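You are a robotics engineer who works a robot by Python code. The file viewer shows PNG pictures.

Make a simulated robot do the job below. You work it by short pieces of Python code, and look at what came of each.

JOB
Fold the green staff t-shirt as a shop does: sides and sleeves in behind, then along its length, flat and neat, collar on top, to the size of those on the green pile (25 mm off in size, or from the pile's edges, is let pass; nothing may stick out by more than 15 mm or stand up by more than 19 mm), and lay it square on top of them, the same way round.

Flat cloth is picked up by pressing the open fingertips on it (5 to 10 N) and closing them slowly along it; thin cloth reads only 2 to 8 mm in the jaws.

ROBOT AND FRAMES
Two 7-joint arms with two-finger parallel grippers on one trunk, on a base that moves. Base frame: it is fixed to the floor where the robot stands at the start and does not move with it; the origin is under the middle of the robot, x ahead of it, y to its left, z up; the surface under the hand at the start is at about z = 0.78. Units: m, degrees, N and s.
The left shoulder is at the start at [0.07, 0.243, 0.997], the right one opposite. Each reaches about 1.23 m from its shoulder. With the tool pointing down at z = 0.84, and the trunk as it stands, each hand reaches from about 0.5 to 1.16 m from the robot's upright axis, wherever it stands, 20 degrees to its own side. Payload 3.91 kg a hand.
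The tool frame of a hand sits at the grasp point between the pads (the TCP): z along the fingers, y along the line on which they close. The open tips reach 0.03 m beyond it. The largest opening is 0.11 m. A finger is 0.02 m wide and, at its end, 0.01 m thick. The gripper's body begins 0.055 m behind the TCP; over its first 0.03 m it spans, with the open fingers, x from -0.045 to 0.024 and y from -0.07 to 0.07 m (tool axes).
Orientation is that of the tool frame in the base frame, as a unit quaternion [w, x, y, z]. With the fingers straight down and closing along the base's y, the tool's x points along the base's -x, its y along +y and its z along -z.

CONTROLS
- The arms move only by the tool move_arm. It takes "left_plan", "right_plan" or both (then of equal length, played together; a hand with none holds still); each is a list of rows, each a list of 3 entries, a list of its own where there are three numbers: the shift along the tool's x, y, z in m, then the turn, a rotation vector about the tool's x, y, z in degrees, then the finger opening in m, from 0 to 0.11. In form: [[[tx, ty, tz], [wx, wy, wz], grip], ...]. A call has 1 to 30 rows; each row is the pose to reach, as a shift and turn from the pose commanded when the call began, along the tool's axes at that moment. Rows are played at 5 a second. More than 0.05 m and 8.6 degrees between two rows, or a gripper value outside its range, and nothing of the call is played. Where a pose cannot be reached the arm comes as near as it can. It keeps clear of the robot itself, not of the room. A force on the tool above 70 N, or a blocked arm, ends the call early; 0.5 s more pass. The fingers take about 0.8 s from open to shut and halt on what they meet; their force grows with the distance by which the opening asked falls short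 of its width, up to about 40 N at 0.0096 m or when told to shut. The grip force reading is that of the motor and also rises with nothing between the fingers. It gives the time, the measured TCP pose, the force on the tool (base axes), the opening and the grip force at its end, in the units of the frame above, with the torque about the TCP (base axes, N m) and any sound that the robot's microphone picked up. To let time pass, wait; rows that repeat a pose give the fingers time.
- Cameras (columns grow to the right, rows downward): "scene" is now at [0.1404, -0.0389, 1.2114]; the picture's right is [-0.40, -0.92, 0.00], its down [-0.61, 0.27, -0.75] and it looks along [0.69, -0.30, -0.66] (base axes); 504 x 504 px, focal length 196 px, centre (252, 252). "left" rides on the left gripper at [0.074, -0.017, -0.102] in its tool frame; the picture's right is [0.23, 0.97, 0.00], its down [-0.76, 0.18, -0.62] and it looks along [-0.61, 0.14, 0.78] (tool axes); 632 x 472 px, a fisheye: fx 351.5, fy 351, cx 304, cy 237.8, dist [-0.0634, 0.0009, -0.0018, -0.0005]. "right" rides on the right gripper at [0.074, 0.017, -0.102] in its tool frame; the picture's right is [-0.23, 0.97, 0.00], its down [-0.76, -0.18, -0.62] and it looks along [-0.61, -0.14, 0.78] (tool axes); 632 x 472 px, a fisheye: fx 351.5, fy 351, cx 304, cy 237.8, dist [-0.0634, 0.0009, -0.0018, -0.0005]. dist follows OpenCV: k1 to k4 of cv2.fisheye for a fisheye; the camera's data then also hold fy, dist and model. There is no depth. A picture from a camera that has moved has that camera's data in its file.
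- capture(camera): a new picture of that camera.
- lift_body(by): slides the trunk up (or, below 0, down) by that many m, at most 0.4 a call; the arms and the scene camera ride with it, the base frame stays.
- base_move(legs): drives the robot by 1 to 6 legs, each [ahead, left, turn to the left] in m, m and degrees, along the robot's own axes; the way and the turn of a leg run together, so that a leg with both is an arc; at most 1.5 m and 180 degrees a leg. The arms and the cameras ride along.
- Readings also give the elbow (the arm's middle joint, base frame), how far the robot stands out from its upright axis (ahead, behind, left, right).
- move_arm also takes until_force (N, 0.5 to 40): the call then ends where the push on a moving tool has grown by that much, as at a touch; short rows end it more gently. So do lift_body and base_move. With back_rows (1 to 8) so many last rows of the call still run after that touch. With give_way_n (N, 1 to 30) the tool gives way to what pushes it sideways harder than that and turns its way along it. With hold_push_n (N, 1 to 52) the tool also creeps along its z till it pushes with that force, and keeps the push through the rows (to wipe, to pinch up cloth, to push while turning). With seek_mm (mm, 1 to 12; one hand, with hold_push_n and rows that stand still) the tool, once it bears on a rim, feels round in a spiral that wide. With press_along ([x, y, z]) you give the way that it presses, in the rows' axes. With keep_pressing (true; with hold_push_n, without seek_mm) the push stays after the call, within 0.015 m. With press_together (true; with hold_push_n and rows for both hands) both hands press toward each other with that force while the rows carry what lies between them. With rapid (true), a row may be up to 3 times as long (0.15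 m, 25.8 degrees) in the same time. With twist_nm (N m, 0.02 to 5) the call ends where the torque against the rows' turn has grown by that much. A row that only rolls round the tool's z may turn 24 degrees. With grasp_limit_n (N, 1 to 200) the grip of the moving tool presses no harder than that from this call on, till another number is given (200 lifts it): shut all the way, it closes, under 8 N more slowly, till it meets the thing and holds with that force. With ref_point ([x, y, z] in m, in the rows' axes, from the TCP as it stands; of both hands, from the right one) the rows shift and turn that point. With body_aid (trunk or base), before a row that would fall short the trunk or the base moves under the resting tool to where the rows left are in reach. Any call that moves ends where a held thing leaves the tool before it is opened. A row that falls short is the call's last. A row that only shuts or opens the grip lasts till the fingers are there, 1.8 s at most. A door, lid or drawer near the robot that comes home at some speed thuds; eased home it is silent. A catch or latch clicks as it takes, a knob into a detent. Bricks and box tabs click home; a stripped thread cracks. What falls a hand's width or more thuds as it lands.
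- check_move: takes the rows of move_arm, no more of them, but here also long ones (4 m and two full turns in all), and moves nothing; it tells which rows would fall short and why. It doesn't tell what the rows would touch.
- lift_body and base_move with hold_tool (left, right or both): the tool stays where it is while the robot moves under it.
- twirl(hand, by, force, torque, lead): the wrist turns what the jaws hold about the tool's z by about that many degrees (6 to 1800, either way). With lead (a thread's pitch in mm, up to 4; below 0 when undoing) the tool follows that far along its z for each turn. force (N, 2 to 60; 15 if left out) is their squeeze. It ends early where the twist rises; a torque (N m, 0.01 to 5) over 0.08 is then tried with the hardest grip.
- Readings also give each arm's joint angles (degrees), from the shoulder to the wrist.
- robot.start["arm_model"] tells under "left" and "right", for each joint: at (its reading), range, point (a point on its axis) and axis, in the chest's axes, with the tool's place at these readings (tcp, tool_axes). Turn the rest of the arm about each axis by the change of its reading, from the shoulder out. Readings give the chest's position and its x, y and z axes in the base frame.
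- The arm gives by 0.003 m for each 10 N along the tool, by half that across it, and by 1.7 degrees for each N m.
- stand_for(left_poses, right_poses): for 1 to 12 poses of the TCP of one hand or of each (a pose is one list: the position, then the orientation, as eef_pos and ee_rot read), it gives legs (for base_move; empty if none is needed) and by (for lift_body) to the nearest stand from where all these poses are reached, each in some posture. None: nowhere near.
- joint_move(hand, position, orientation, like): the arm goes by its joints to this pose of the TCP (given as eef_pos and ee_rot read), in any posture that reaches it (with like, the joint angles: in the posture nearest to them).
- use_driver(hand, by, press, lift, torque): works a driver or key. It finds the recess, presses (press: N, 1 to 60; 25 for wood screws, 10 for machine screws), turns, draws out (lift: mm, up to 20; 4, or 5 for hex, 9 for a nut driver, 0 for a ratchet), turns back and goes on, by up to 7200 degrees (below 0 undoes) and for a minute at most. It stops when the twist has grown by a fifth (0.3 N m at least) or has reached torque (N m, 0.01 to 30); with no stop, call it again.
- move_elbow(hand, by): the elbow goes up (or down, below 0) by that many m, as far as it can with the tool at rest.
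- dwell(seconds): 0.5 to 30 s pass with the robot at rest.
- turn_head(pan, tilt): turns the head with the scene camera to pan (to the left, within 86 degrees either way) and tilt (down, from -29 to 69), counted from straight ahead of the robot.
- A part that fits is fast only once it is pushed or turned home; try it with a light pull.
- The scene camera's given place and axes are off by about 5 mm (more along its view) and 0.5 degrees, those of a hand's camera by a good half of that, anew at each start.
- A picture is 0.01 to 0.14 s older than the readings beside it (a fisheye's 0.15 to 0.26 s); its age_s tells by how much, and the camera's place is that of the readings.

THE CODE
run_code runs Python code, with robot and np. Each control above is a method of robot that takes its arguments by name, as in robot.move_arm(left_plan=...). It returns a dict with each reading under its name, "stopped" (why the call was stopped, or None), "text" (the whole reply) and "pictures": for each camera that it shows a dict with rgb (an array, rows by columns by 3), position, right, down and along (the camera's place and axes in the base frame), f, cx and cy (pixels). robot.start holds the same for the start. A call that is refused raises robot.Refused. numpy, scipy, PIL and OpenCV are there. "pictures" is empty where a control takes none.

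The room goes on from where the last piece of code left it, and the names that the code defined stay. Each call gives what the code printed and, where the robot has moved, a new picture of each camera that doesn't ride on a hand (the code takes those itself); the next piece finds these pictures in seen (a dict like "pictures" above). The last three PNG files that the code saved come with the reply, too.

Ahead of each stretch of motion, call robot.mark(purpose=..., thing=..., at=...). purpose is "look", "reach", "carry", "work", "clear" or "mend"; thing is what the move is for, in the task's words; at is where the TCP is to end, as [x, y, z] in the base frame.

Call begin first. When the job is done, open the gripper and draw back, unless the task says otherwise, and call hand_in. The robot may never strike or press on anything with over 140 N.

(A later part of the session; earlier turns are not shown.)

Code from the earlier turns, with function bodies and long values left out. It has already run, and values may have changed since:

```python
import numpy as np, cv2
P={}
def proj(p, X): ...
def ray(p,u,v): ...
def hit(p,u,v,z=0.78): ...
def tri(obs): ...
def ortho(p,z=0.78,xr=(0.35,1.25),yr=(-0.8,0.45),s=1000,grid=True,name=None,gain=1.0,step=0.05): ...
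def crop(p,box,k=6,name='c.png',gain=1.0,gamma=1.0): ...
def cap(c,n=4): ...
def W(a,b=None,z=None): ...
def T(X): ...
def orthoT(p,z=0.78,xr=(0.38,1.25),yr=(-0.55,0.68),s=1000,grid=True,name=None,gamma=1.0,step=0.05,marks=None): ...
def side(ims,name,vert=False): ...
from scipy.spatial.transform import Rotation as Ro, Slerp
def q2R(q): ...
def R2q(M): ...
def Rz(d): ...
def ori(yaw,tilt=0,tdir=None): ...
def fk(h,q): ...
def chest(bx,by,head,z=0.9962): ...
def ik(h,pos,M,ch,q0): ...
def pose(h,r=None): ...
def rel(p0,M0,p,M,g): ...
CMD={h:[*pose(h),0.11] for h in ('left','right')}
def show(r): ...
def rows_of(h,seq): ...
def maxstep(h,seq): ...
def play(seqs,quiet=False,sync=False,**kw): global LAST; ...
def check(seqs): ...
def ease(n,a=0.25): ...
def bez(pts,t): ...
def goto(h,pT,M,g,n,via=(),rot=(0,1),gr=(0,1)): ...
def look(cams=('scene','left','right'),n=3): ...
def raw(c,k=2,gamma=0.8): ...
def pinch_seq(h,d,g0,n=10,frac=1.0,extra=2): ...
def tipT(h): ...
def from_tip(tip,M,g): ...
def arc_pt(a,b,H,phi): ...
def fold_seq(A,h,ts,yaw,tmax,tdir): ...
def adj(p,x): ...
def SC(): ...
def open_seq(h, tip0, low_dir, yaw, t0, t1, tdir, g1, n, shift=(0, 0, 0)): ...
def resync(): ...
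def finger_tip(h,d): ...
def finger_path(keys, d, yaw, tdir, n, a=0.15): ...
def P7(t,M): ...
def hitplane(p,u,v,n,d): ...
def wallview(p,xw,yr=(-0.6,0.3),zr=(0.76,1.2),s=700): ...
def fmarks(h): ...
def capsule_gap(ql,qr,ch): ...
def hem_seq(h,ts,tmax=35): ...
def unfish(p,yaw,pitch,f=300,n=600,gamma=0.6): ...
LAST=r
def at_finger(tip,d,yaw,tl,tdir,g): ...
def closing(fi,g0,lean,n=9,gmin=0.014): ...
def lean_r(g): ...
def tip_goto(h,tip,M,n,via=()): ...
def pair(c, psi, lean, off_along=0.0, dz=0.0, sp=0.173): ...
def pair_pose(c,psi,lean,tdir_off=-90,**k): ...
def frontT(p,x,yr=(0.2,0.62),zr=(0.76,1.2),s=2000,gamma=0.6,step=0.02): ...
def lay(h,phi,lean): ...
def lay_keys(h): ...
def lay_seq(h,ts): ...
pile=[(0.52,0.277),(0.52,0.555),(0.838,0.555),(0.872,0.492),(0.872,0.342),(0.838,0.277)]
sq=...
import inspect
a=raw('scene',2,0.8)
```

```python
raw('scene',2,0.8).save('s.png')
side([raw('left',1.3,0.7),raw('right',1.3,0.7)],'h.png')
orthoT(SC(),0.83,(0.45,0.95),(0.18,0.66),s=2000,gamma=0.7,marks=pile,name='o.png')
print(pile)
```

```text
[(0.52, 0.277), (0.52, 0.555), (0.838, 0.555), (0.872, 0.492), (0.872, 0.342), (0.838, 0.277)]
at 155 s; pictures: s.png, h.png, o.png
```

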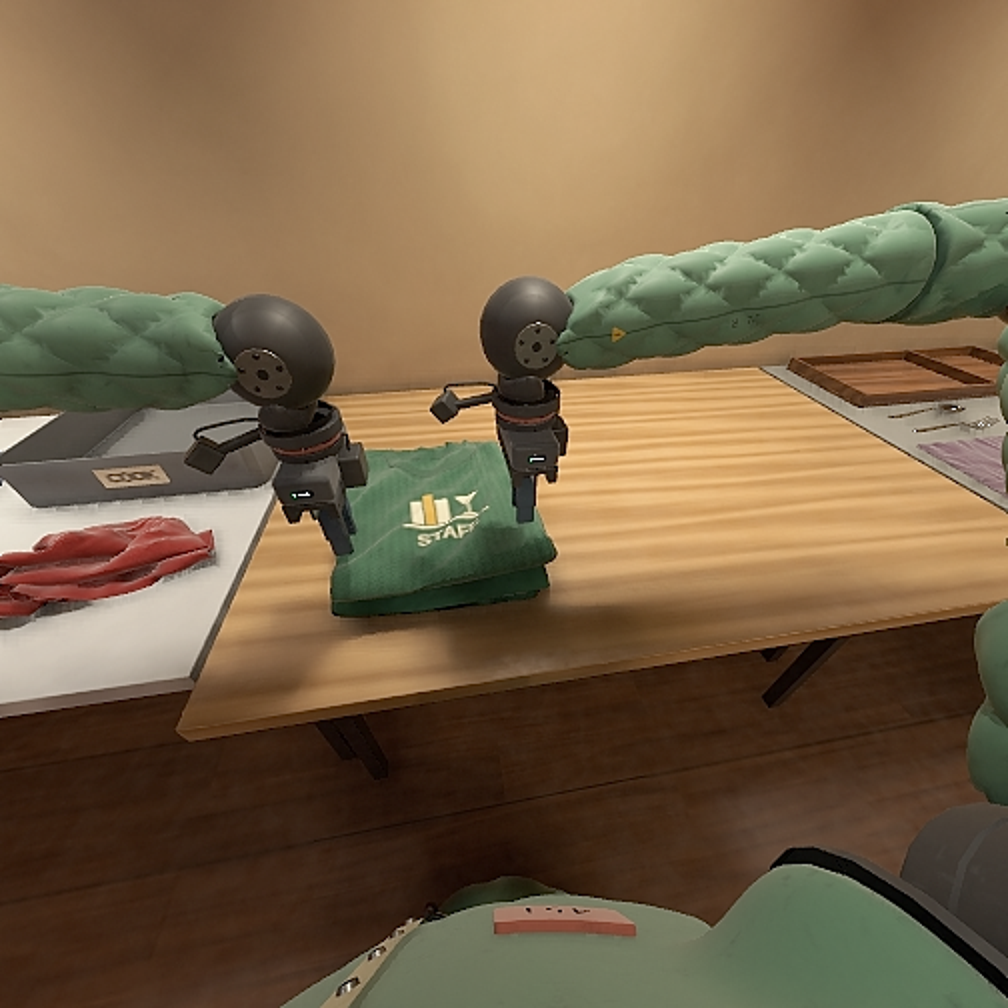

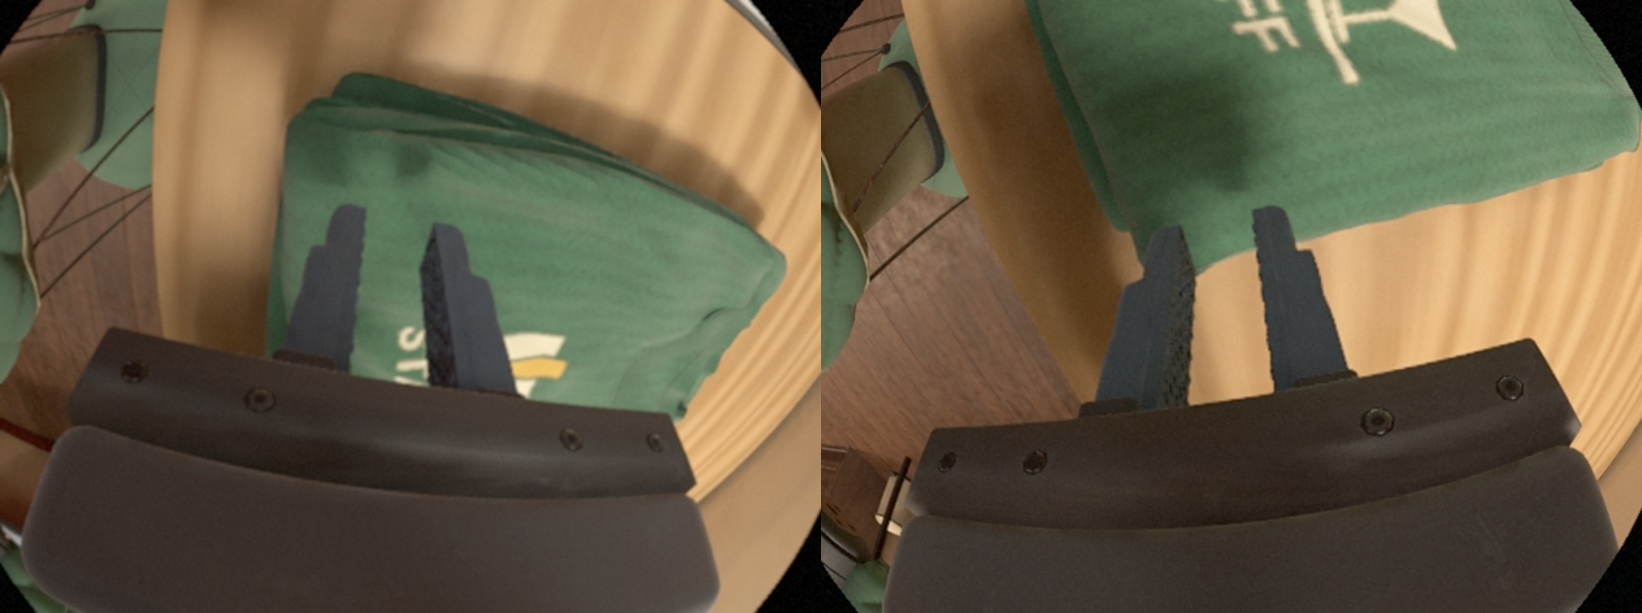

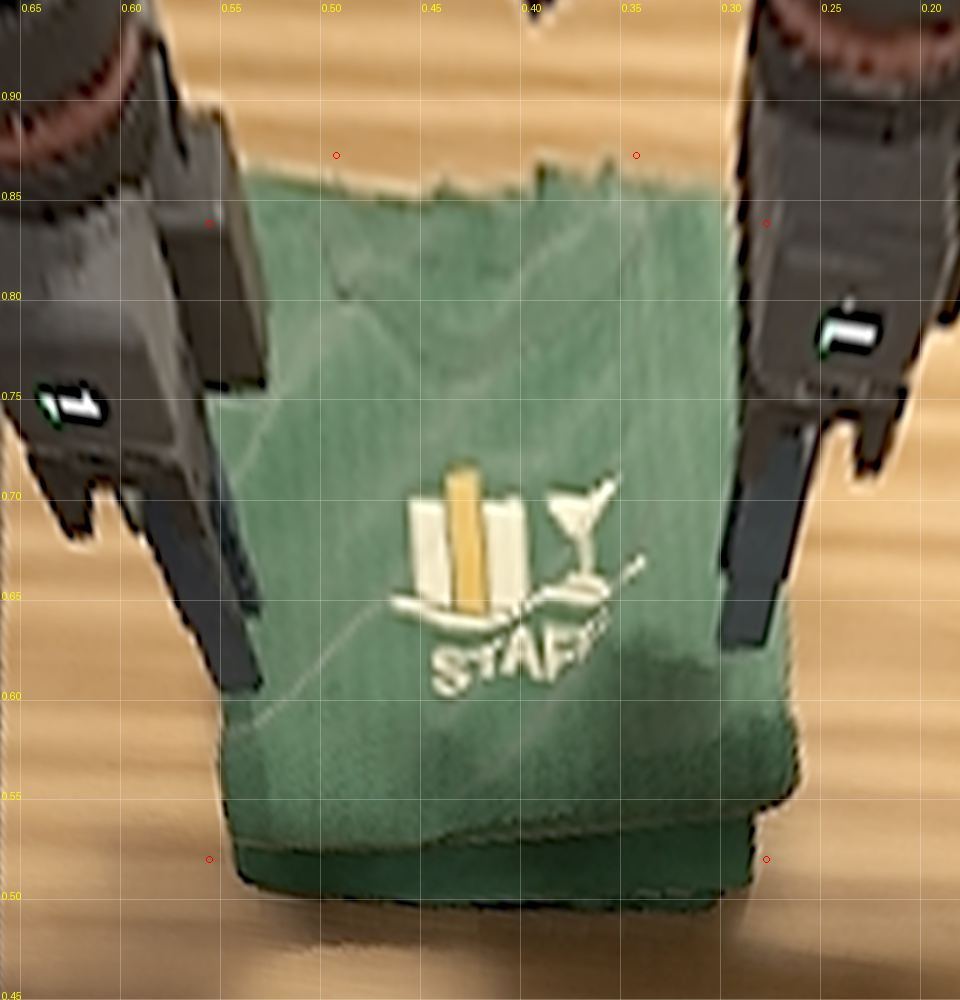

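```python
M0=ori(-90)
robot.mark(purpose='mend',thing='green staff t-shirt: square it on the pile by its fold',at=W(0.55,0.524,0.856).tolist())
sq={'left':goto('left',(0.568,0.518,0.862),M0,0.02,5),'right':goto('right',(0.583,0.304,0.862),M0,0.02,5)}
r=play(sq)
look()
for h in ('left','right'): print(h,T(pose(h,LAST)[0]))
A=orthoT(P['left'],0.825,(0.48,0.92),(0.40,0.62),s=2000,gamma=0.7,step=0.02,marks=pile)
B=orthoT(P['right'],0.825,(0.48,0.92),(0.22,0.44),s=2000,gamma=0.7,step=0.02,marks=pile)
side([A,B],'o.png')
side([raw('left',1.3,0.7),raw('right',1.3,0.7)],'h.png')
```

```text
t 156.9 stopped None
left T [0.5677 0.5183 0.8607] tip [0.5678 0.5182 0.8307] dcmd [-0.3  0.3 -1.3] ang 0.24 F [-0.2 -0.3  0.4] M [ 0.05 -0.01  0.02] w 0.0204 gf 0.0 q [107.4, 46.5, -100.1, 138.5, 99.3, -82.7, 0.0]
right T [0.5831 0.3032 0.863 ] tip [0.5831 0.3031 0.833 ] dcmd [ 0.1 -0.8  1. ] ang 0.26 F [-0.1 -0.1  0.4] M [-0.01 -0.   -0.01] w 0.0204 gf 0.0 q [110.7, 44.4, -103.6, 136.3, -79.4, 80.5, -0.6]
left [0.56774453 0.51829685 0.8607    ]
right [0.58310598 0.30321185 0.863     ]
at 157 s; pictures: scene, o.png, h.png
```

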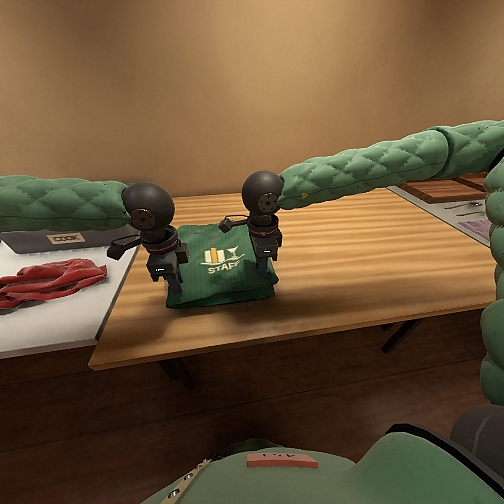

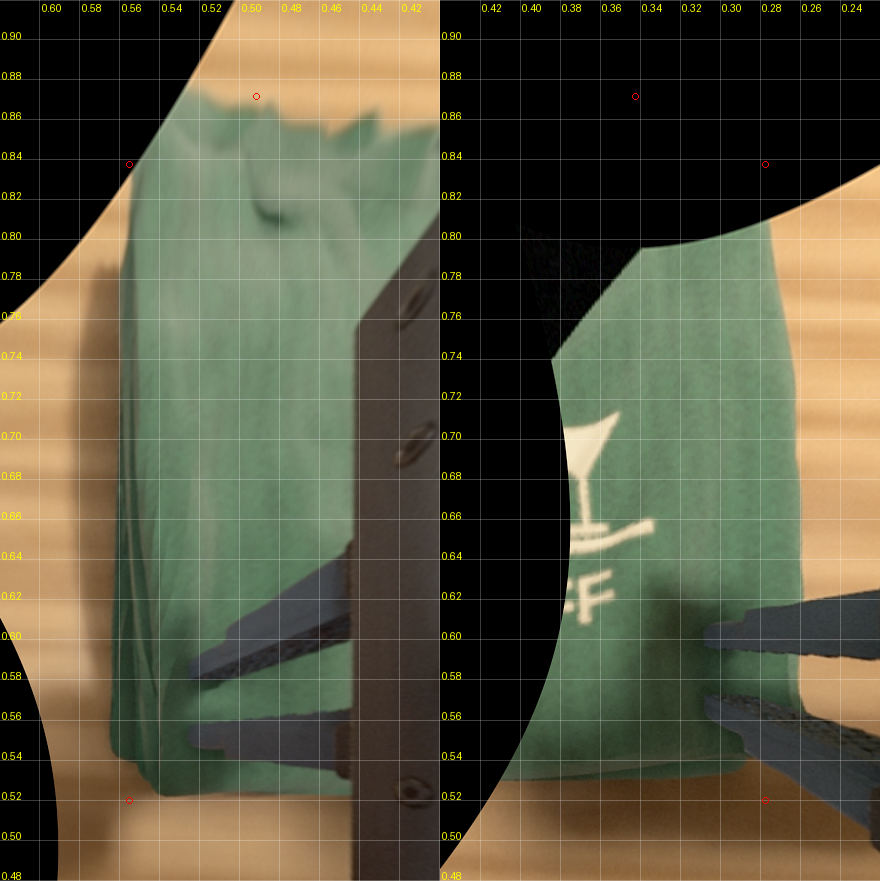

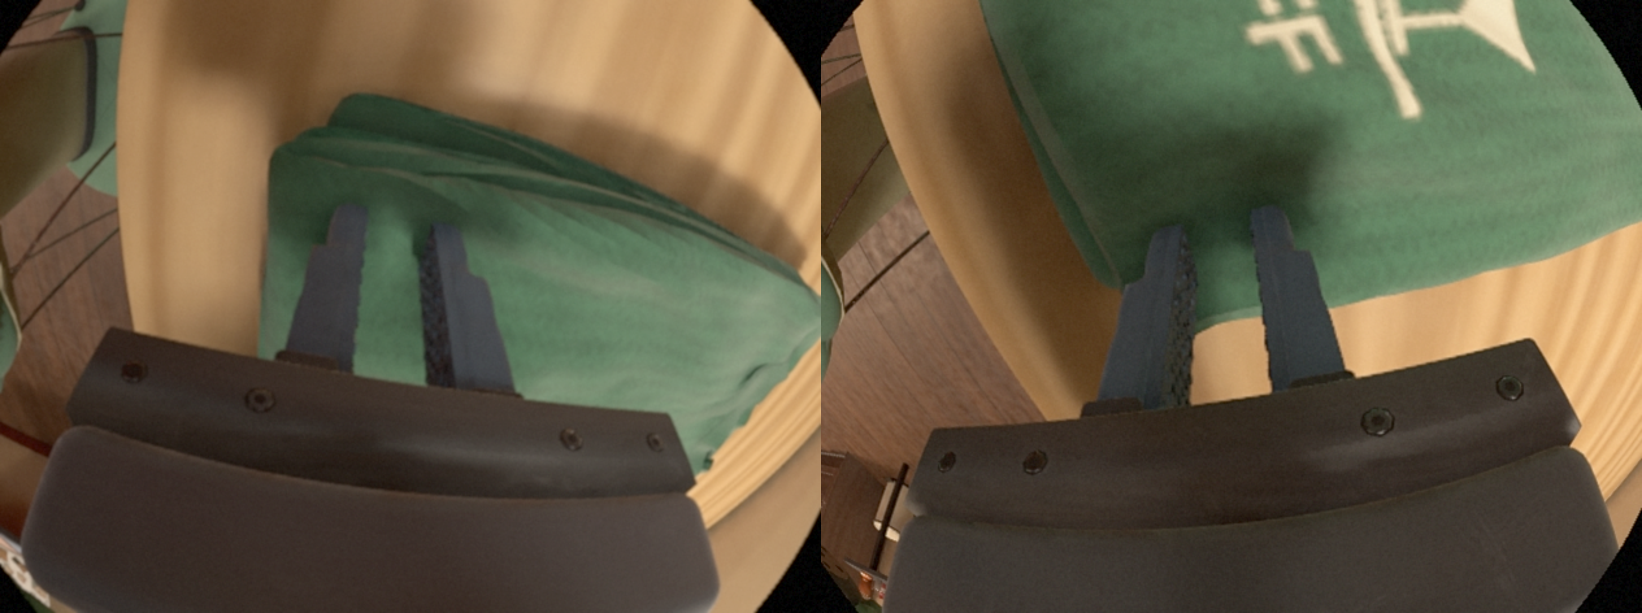

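```python
P0=dict(P); S0=SC()
def slide(h,d,n,wait=0):
    p,M,g=CMD[h]
    return [(p,M,g)]*wait+[(p+W(np.array(d))*t,M,g) for t in ease(n)]
sq={'left':slide('left',(-0.009,0.003,0),4,3),'right':slide('right',(-0.013,0.004,0),4,3)}
r=play(sq,hold_push_n=4,sync=True)
look()
A0=orthoT(P0['left'],0.825,(0.48,0.92),(0.40,0.62),s=2000,gamma=0.7,step=0.02,marks=pile)
A=orthoT(P['left'],0.825,(0.48,0.92),(0.40,0.62),s=2000,gamma=0.7,step=0.02,marks=pile)
B=orthoT(P['right'],0.825,(0.48,0.92),(0.22,0.44),s=2000,gamma=0.7,step=0.02,marks=pile)
side([A0,A,B],'o.png')
side([orthoT(S0,0.83,(0.45,0.95),(0.22,0.62),s=1800,gamma=0.7,marks=pile),orthoT(SC(),0.83,(0.45,0.95),(0.22,0.62),s=1800,gamma=0.7,marks=pile)],'s.png')
side([raw('left',1.3,0.7),raw('right',1.3,0.7)],'h.png')
```

```text
t 163.0 stopped None
left T [0.559  0.5212 0.8538] tip [0.5591 0.5212 0.8238] dcmd [0. 0. 0.] ang 0.0 F [ 0.6 -0.2  1.2] M [ 0.01 -0.04  0.01] w 0.0204 gf 0.2 q [106.9, 46.9, -100.4, 139.7, 98.4, -82.5, 0.9]
right T [0.5696 0.3077 0.8573] tip [0.5696 0.3076 0.8273] dcmd [0. 0. 0.] ang 0.0 F [ 0.4 -0.2  0.7] M [ 0.01 -0.03 -0.01] w 0.0204 gf 0.1 q [110.3, 43.8, -103.5, 137.8, -80.1, 80.1, 1.5]
at 163 s; pictures: scene, o.png, s.png, h.png
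```

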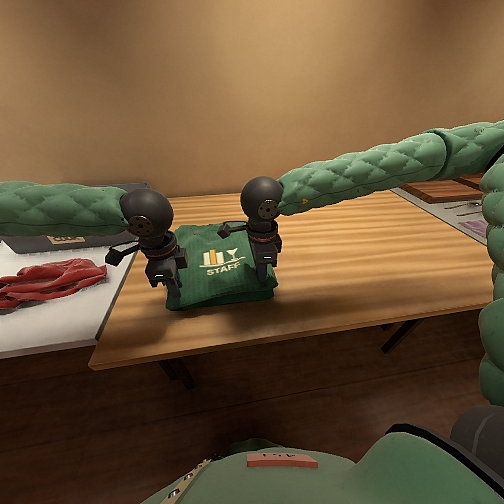

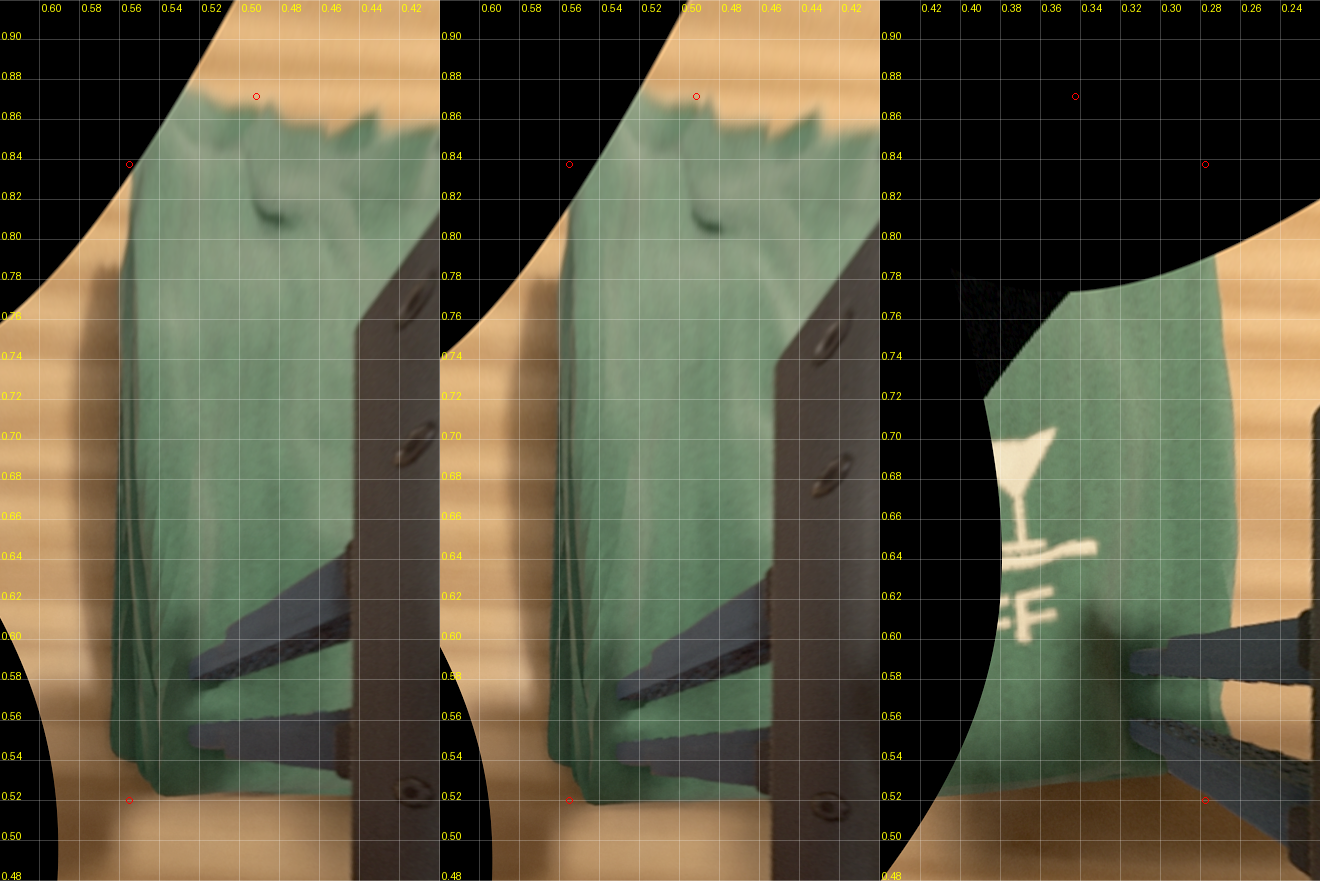

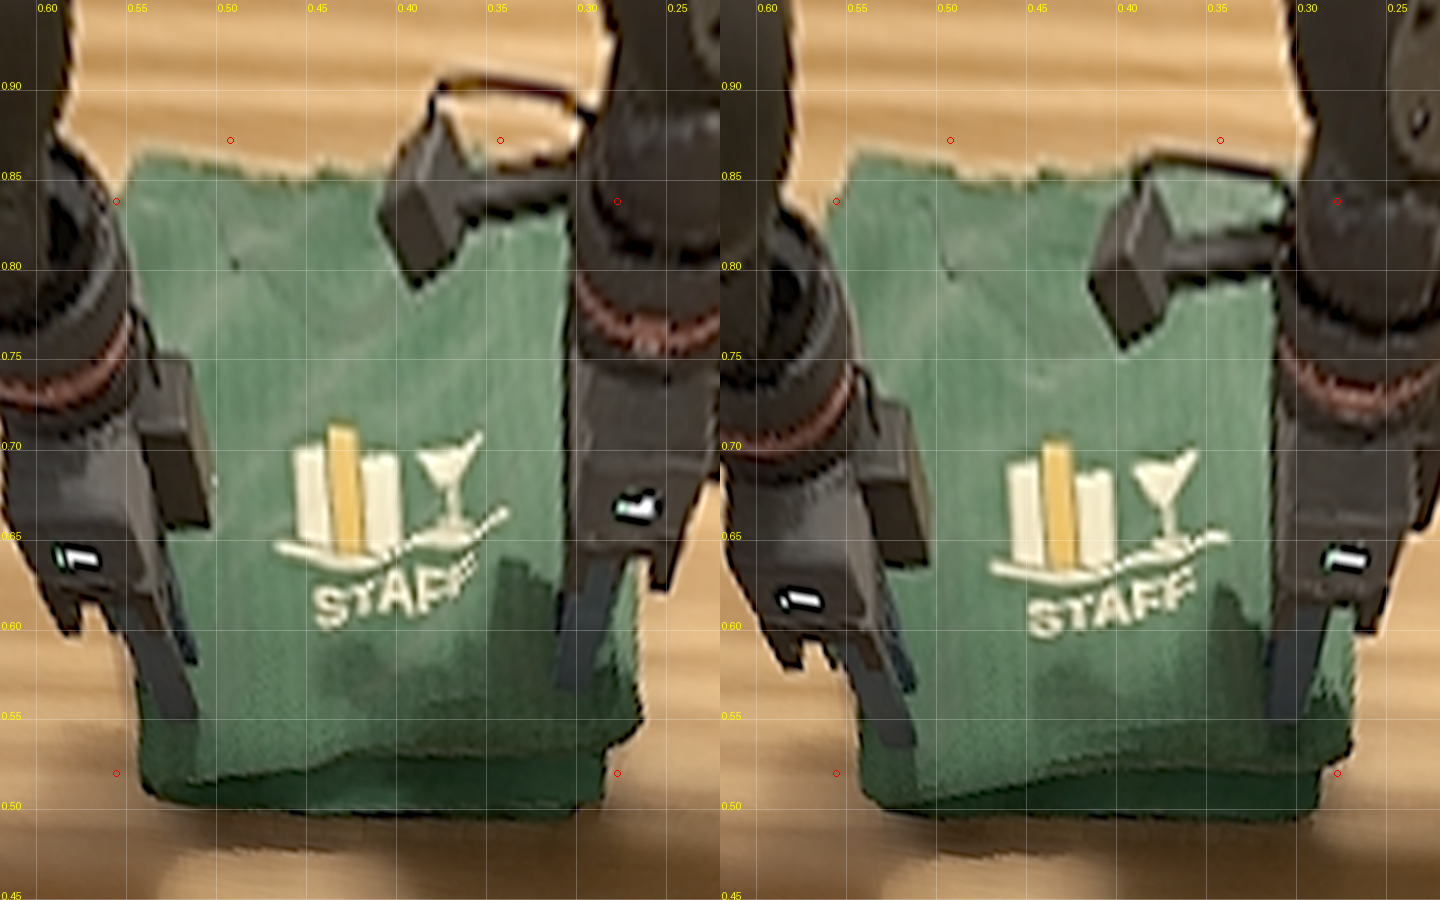

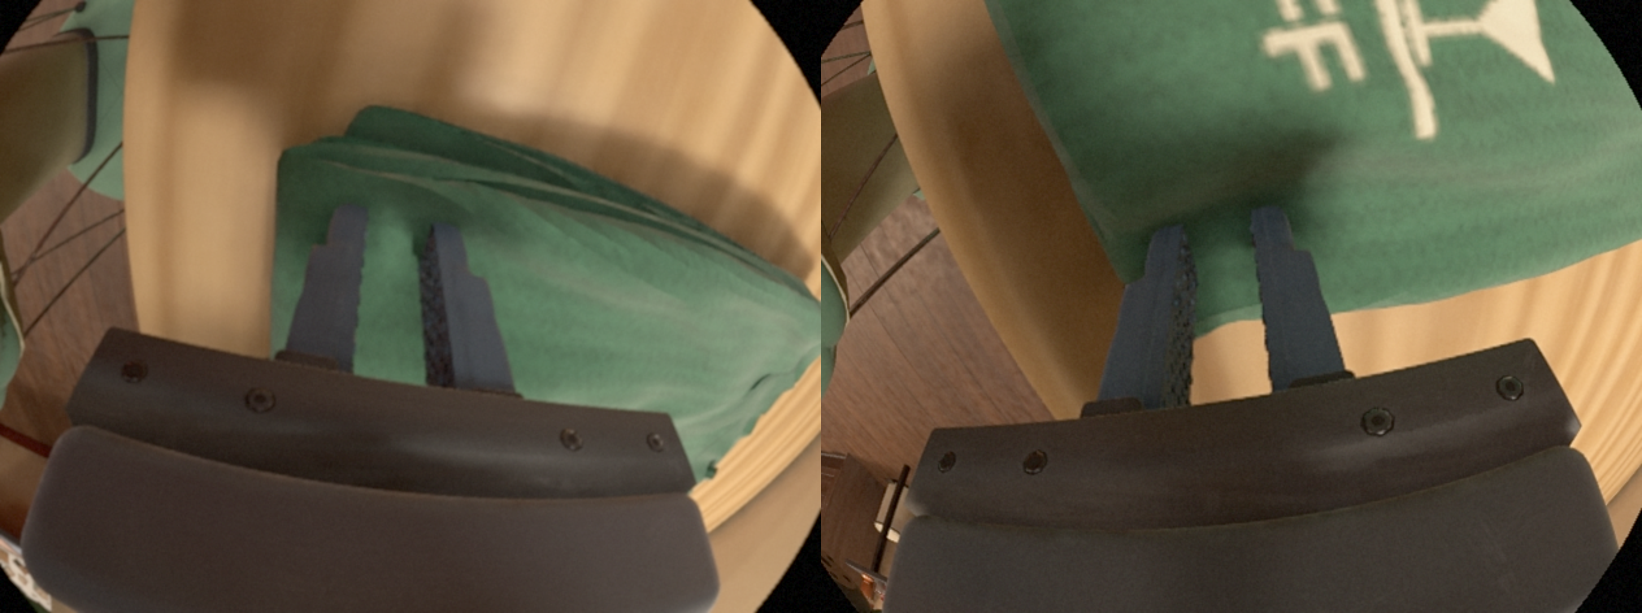

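```python
A0=orthoT(P0['left'],0.82,(0.50,0.66),(0.50,0.59),s=6000,gamma=0.5,step=0.01)
A=orthoT(P['left'],0.82,(0.50,0.66),(0.50,0.59),s=6000,gamma=0.5,step=0.01)
side([A0,A],'o.png')
A0=orthoT(P0['left'],0.822,(0.78,0.90),(0.38,0.57),s=4000,gamma=0.9,step=0.01)
A=orthoT(P['left'],0.822,(0.78,0.90),(0.38,0.57),s=4000,gamma=0.9,step=0.01)
side([A0,A],'h.png',vert=True)
A0=orthoT(P0['right'],0.825,(0.50,0.66),(0.25,0.40),s=5000,gamma=0.5,step=0.01)
A=orthoT(P['right'],0.825,(0.50,0.66),(0.25,0.40),s=5000,gamma=0.5,step=0.01)
side([A0,A],'s.png')
```

```text
at 163 s; pictures: o.png, h.png, s.png
```

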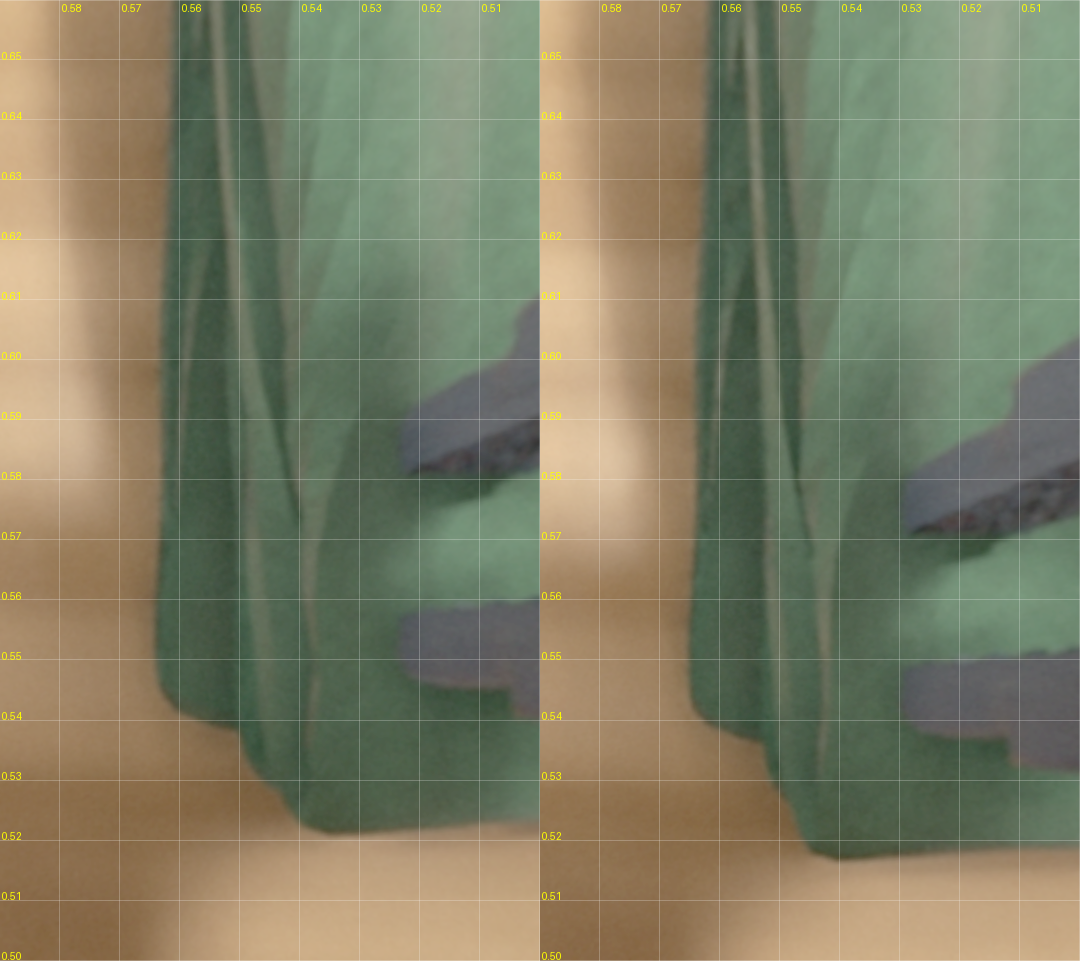

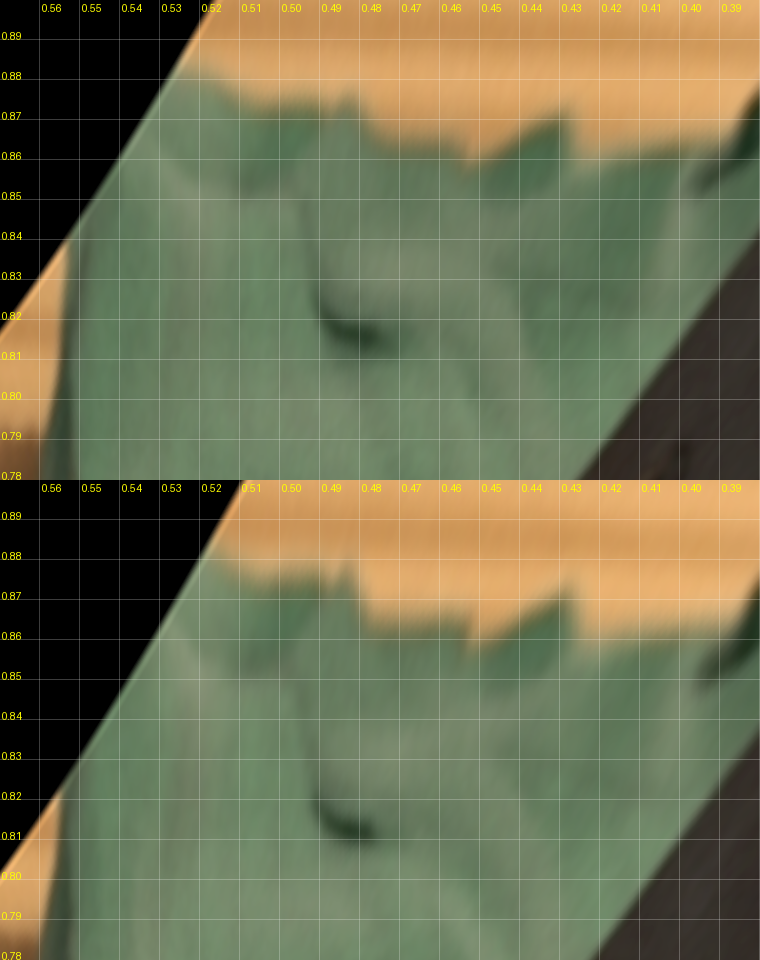

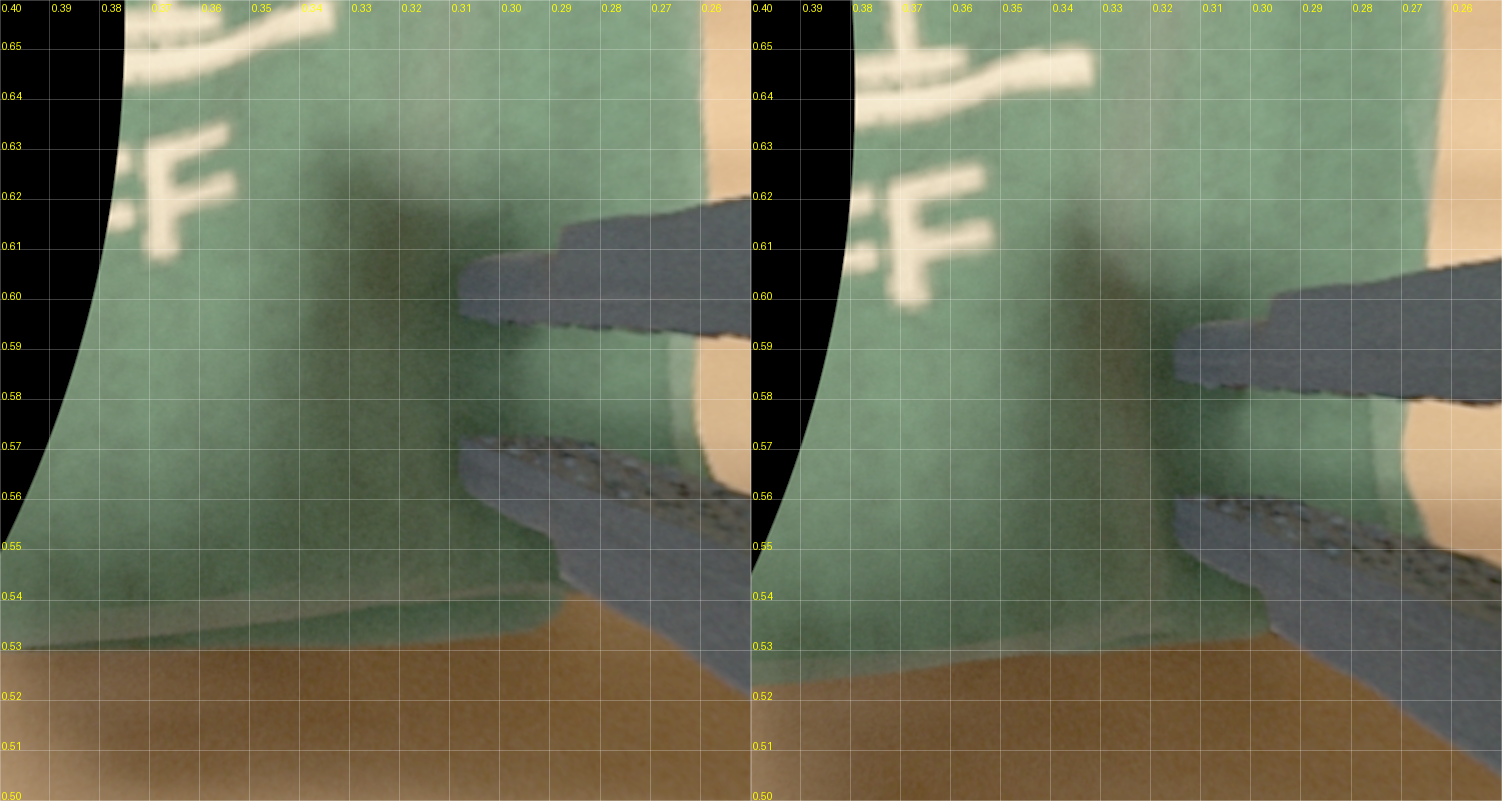

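```python
d=(1,0,0)
tg={'left':(0.540,0.520,0.8228),'right':(0.554,0.307,0.8258)}
robot.mark(purpose='mend',thing='green staff t-shirt: pinch its fold to square it on the pile',at=W(0.515,0.520,0.846).tolist())
sq={}
for h in tg:
    a=finger_tip(h,d); b=tg[h]; print(h,a)
    keys=[(0,*a,0,0.02),(0.3,a[0]-0.002,a[1],0.846,2,0.021),(0.65,b[0]+0.002,b[1],0.846,13,0.043),(1,*b,15,0.045)]
    sq[h]=finger_path(keys,d,-90,0,10)
print(check(sq))
r=play(sq)
look()
A=orthoT(P['left'],0.822,(0.48,0.62),(0.48,0.59),s=5000,gamma=0.6,step=0.01,marks=fmarks('left'))
B=orthoT(P['right'],0.822,(0.48,0.62),(0.25,0.36),s=5000,gamma=0.6,step=0.01,marks=fmarks('right'))
side([A,B],'o.png')
side([raw('left',1.3,0.7),raw('right',1.3,0.7)],'h.png')
crop(P['scene'],(140,220,300,330),8,'s.png',gamma=0.7)
print([finger_tip(h,d) for h in tg], fmarks('left'), fmarks('right'))
```

```text
left [0.56907621 0.52115858 0.8238315 ]
right [0.57960905 0.30760149 0.8273032 ]
left max step [0.018 4.454] 10
right max step [0.016 4.454] 10
left hand would fall short: row 5, 6, 7, 8, 9, 10 (row 5: joint 4 at its end (1 is at the shoulder); short by 0.005 m and 1.0 degrees; the last pose is in reach with the trunk moved by -0.2 m; with body_aid the robot looks for a place from which the rows are in reach)
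right hand would fall short: row 6, 7, 8, 9, 10 (row 6: joint 4 at its end (1 is at the shoulder); short by 0.009 m and 2.0 degrees; the last pose is in reach with the trunk moved by -0.15 m; with body_aid the robot looks for a place from which the rows are in reach)
None
t 164.9 stopped None
left T [0.5362 0.5205 0.8736] tip [0.54   0.5205 0.8438] dcmd [25.7  0.5 27.6] ang 7.66 F [-0.4  0.1 -0.2] M [-0.   -0.04  0.02] w 0.0344 gf 0.2 q [109.3, 46.9, -98.8, 144.5, 94.1, -83.3, 6.4]
right T [0.5435 0.3068 0.8725] tip [0.5478 0.3068 0.8428] dcmd [18.9 -0.2 23.5] ang 6.6 F [-0.1 -0.   0.1] M [ 0.01  0.01 -0.01] w 0.0344 gf 0.1 q [112.5, 44.0, -102.4, 143.6, -86.4, 80.4, 8.4]
[array([0.54  , 0.52  , 0.8228]), array([0.554 , 0.307 , 0.8258])] [array([0.52293384, 0.51055601, 0.84164532]), array([0.52298935, 0.53055593, 0.84164933]), array([0.55705145, 0.51046043, 0.84604298]), array([0.55710696, 0.53046036, 0.84604698])] [array([0.53084735, 0.29675902, 0.84030463]), array([0.53078975, 0.31675894, 0.84031343]), array([0.56487812, 0.29685483, 0.84533035]), array([0.56482051, 0.31685474, 0.84533915])]
at 165 s; pictures: scene, o.png, h.png, s.png
```

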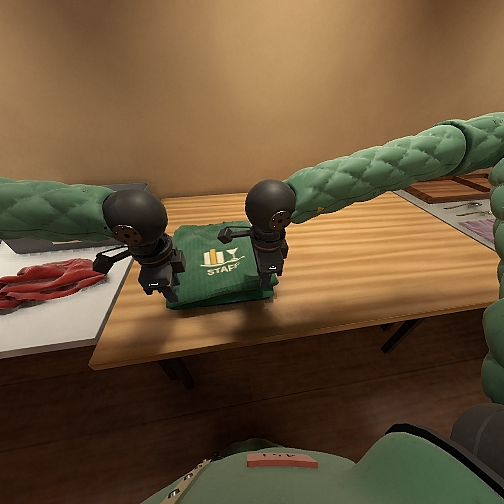

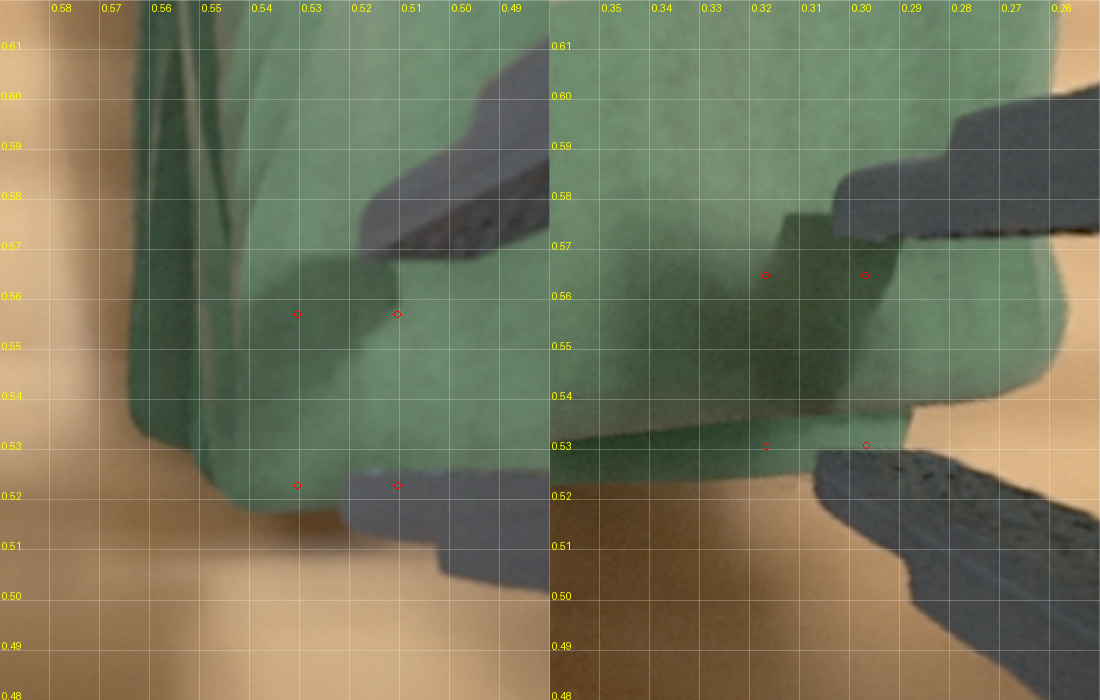

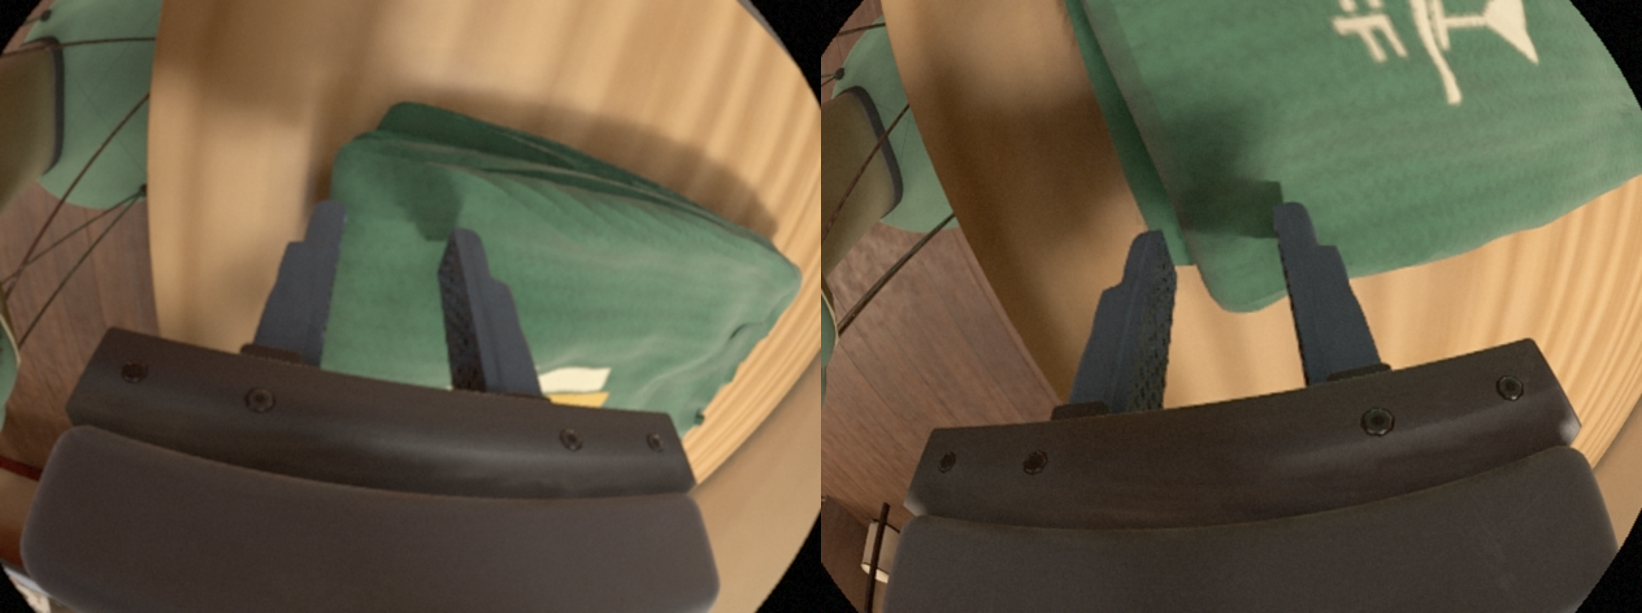

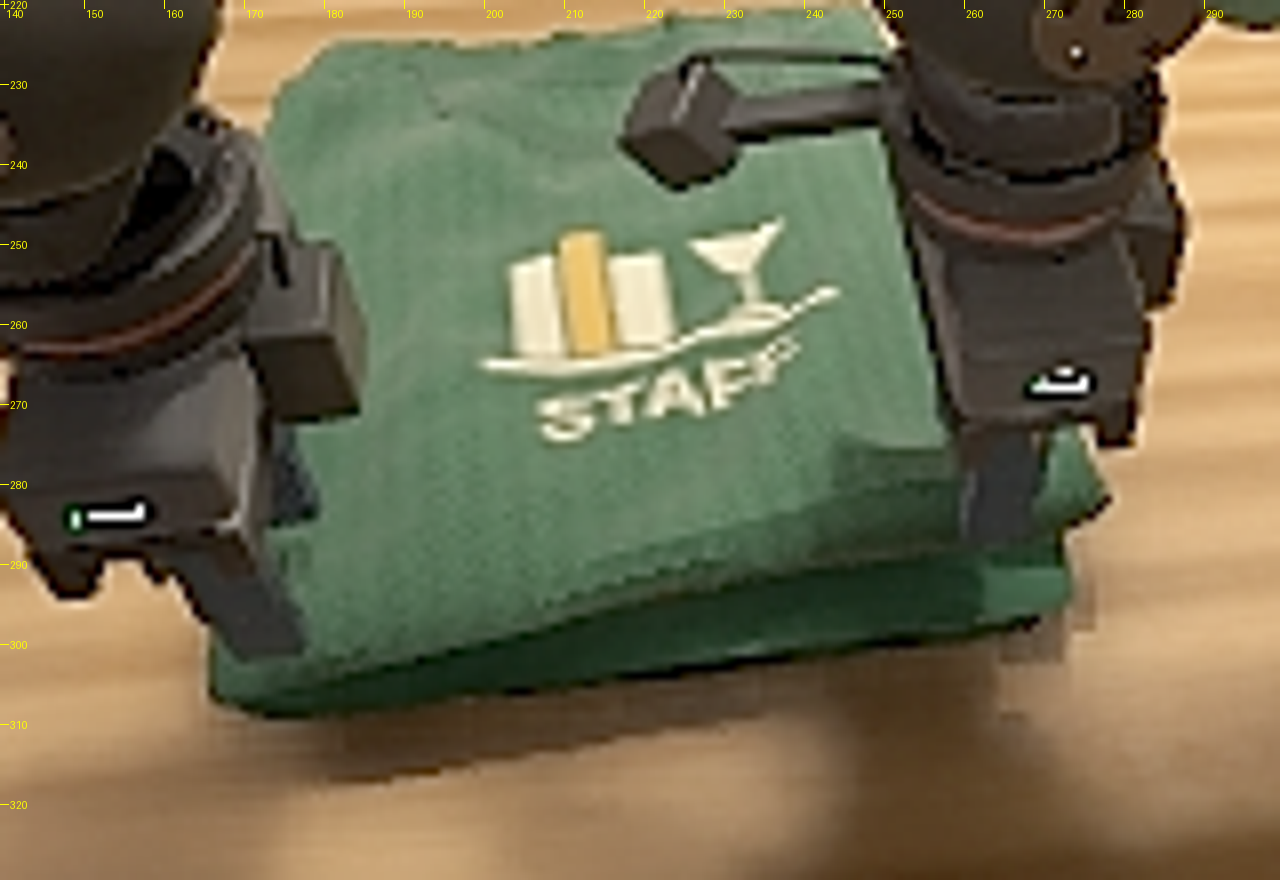

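```python
print(LAST['text'])
def qpose(p,M):
    q=Ro.from_matrix(M).as_quat(); return [*map(float,p),float(q[3]),*map(float,q[:3])]
L=[qpose(*at_finger((0.540,0.52,0.8228),d,-90,15,0,0.045)[:2]),qpose(*at_finger((0.505,0.527,0.828),d,-90,35,0,0.01)[:2]),qpose(W(0.85,0.53,0.86),M0)]
R=[qpose(*at_finger((0.554,0.307,0.8228),d,-90,15,0,0.045)[:2]),qpose(*at_finger((0.51,0.314,0.828),d,-90,35,0,0.01)[:2]),qpose(W(0.85,0.31,0.86),M0)]
print(robot.stand_for(left_poses=L,right_poses=R))
```

```text
t: 164.9
left_eef_pos: [0.6375, 0.3899, 0.8736]
left_ee_rot: [0.05, 0.78, 0.622, 0.04]
left_contact_force: [-0.4, 0.2, -0.2]
left_moment: [-0.01, -0.04, 0.02]
left_gripper_width: 0.0344
left_gripper_force: 0.2
left_joint angles: [109.3, 46.9, -98.8, 144.5, 94.1, -83.3, 6.4]
left_elbow: [0.727, 0.879, 1.123]
left hand out of reach, approached as far as the arm can: row 5 (row 5: joint 4 at its end (1 is at the shoulder); short by 0.005 m and 1.0 degrees)
right_eef_pos: [0.5976, 0.1798, 0.8725]
right_ee_rot: [0.057, 0.778, 0.624, 0.046]
right_contact_force: [-0.1, 0.0, 0.1]
right_moment: [0.01, 0.01, -0.01]
right_gripper_width: 0.0344
right_gripper_force: 0.1
right_joint angles: [112.5, 44.0, -102.4, 143.6, -86.4, 80.4, 8.4]
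right_elbow: [0.477, -0.299, 1.149]
left joints allow a turn about the tool's z of: [170.0, -160.0]
right joints allow a turn about the tool's z of: [160.0, -180.0]
trunk travel left (down, up): [-0.442, 0.498]
robot x, y, heading: [0.1569, 0.3817, -12.4]
stands out: [0.55, 0.27, 0.7, 0.68]
chest position: [0.1668, 0.3761, 0.9969]
chest axes: [[0.9766, -0.215, -0.0076], [0.215, 0.9766, -0.0001], [0.0074, -0.0015, 1.0]]
head pan, tilt: [-9.9, 40.0]
{'stopped': None, 'text': 'legs: []\nby: -0.3', 'legs': [], 'by': -0.3, 'pictures': {}}
at 165 s; pictures: scene
```

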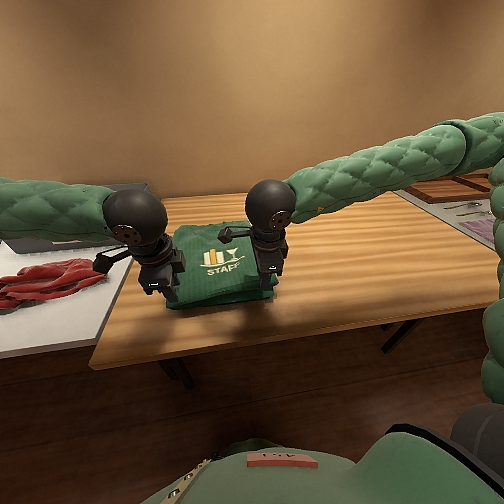

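```python
r=robot.base_move(legs=[[-0.15,0,0]],hold_tool='both'); LAST=r
resync()
for h in CMD: CMD[h][2]=0.0344
show(r); print(r['text'])
look()
A=orthoT(P['left'],0.822,(0.48,0.62),(0.48,0.59),s=5000,gamma=0.6,step=0.01,marks=fmarks('left'))
B=orthoT(P['right'],0.822,(0.48,0.62),(0.25,0.36),s=5000,gamma=0.6,step=0.01,marks=fmarks('right'))
side([A,B],'o.png')
```

```text
t 168.7 stopped None
left T [0.5402 0.5202 0.8736] tip [0.544  0.5202 0.8438] dcmd [0. 0. 0.] ang 0.0 F [-0.6 -0.1  0.1] M [ 0.03 -0.06  0.01] w 0.0344 gf 0.1 q [106.8, 45.1, -100.1, 127.2, 92.8, -83.1, -9.1]
right T [0.5481 0.3066 0.8723] tip [0.5524 0.3067 0.8426] dcmd [0. 0. 0.] ang 0.0 F [-0.3 -0.1 -0.2] M [-0.01 -0.01 -0.01] w 0.0344 gf 0.0 q [110.3, 42.5, -104.4, 126.2, -86.9, 79.7, -7.5]
t: 168.7
left_eef_pos: [0.6413, 0.3887, 0.8736]
left_ee_rot: [0.05, 0.78, 0.622, 0.04]
left_contact_force: [-0.6, 0.0, 0.1]
left_moment: [0.02, -0.07, 0.01]
left_gripper_width: 0.0344
left_gripper_force: 0.1
left_joint angles: [106.8, 45.1, -100.1, 127.2, 92.8, -83.1, -9.1]
left_elbow: [0.598, 0.895, 1.109]
right_eef_pos: [0.6021, 0.1786, 0.8723]
right_ee_rot: [0.056, 0.778, 0.624, 0.046]
right_contact_force: [-0.3, 0.0, -0.2]
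right_moment: [-0.01, -0.01, -0.01]
right_gripper_width: 0.0344
right_gripper_force: 0.0
right_joint angles: [110.3, 42.5, -104.4, 126.2, -86.9, 79.7, -7.5]
right_elbow: [0.351, -0.26, 1.136]
trunk travel left (down, up): [-0.443, 0.497]
robot x, y, heading: [0.0187, 0.4108, -12.6]
stands out: [0.67, 0.27, 0.68, 0.67]
chest position: [0.0259, 0.4071, 0.9972]
chest axes: [[0.9765, -0.2155, -0.009], [0.2155, 0.9765, -0.0001], [0.0088, -0.0018, 1.0]]
head pan, tilt: [-9.9, 40.0]
at 169 s; pictures: scene, o.png
```

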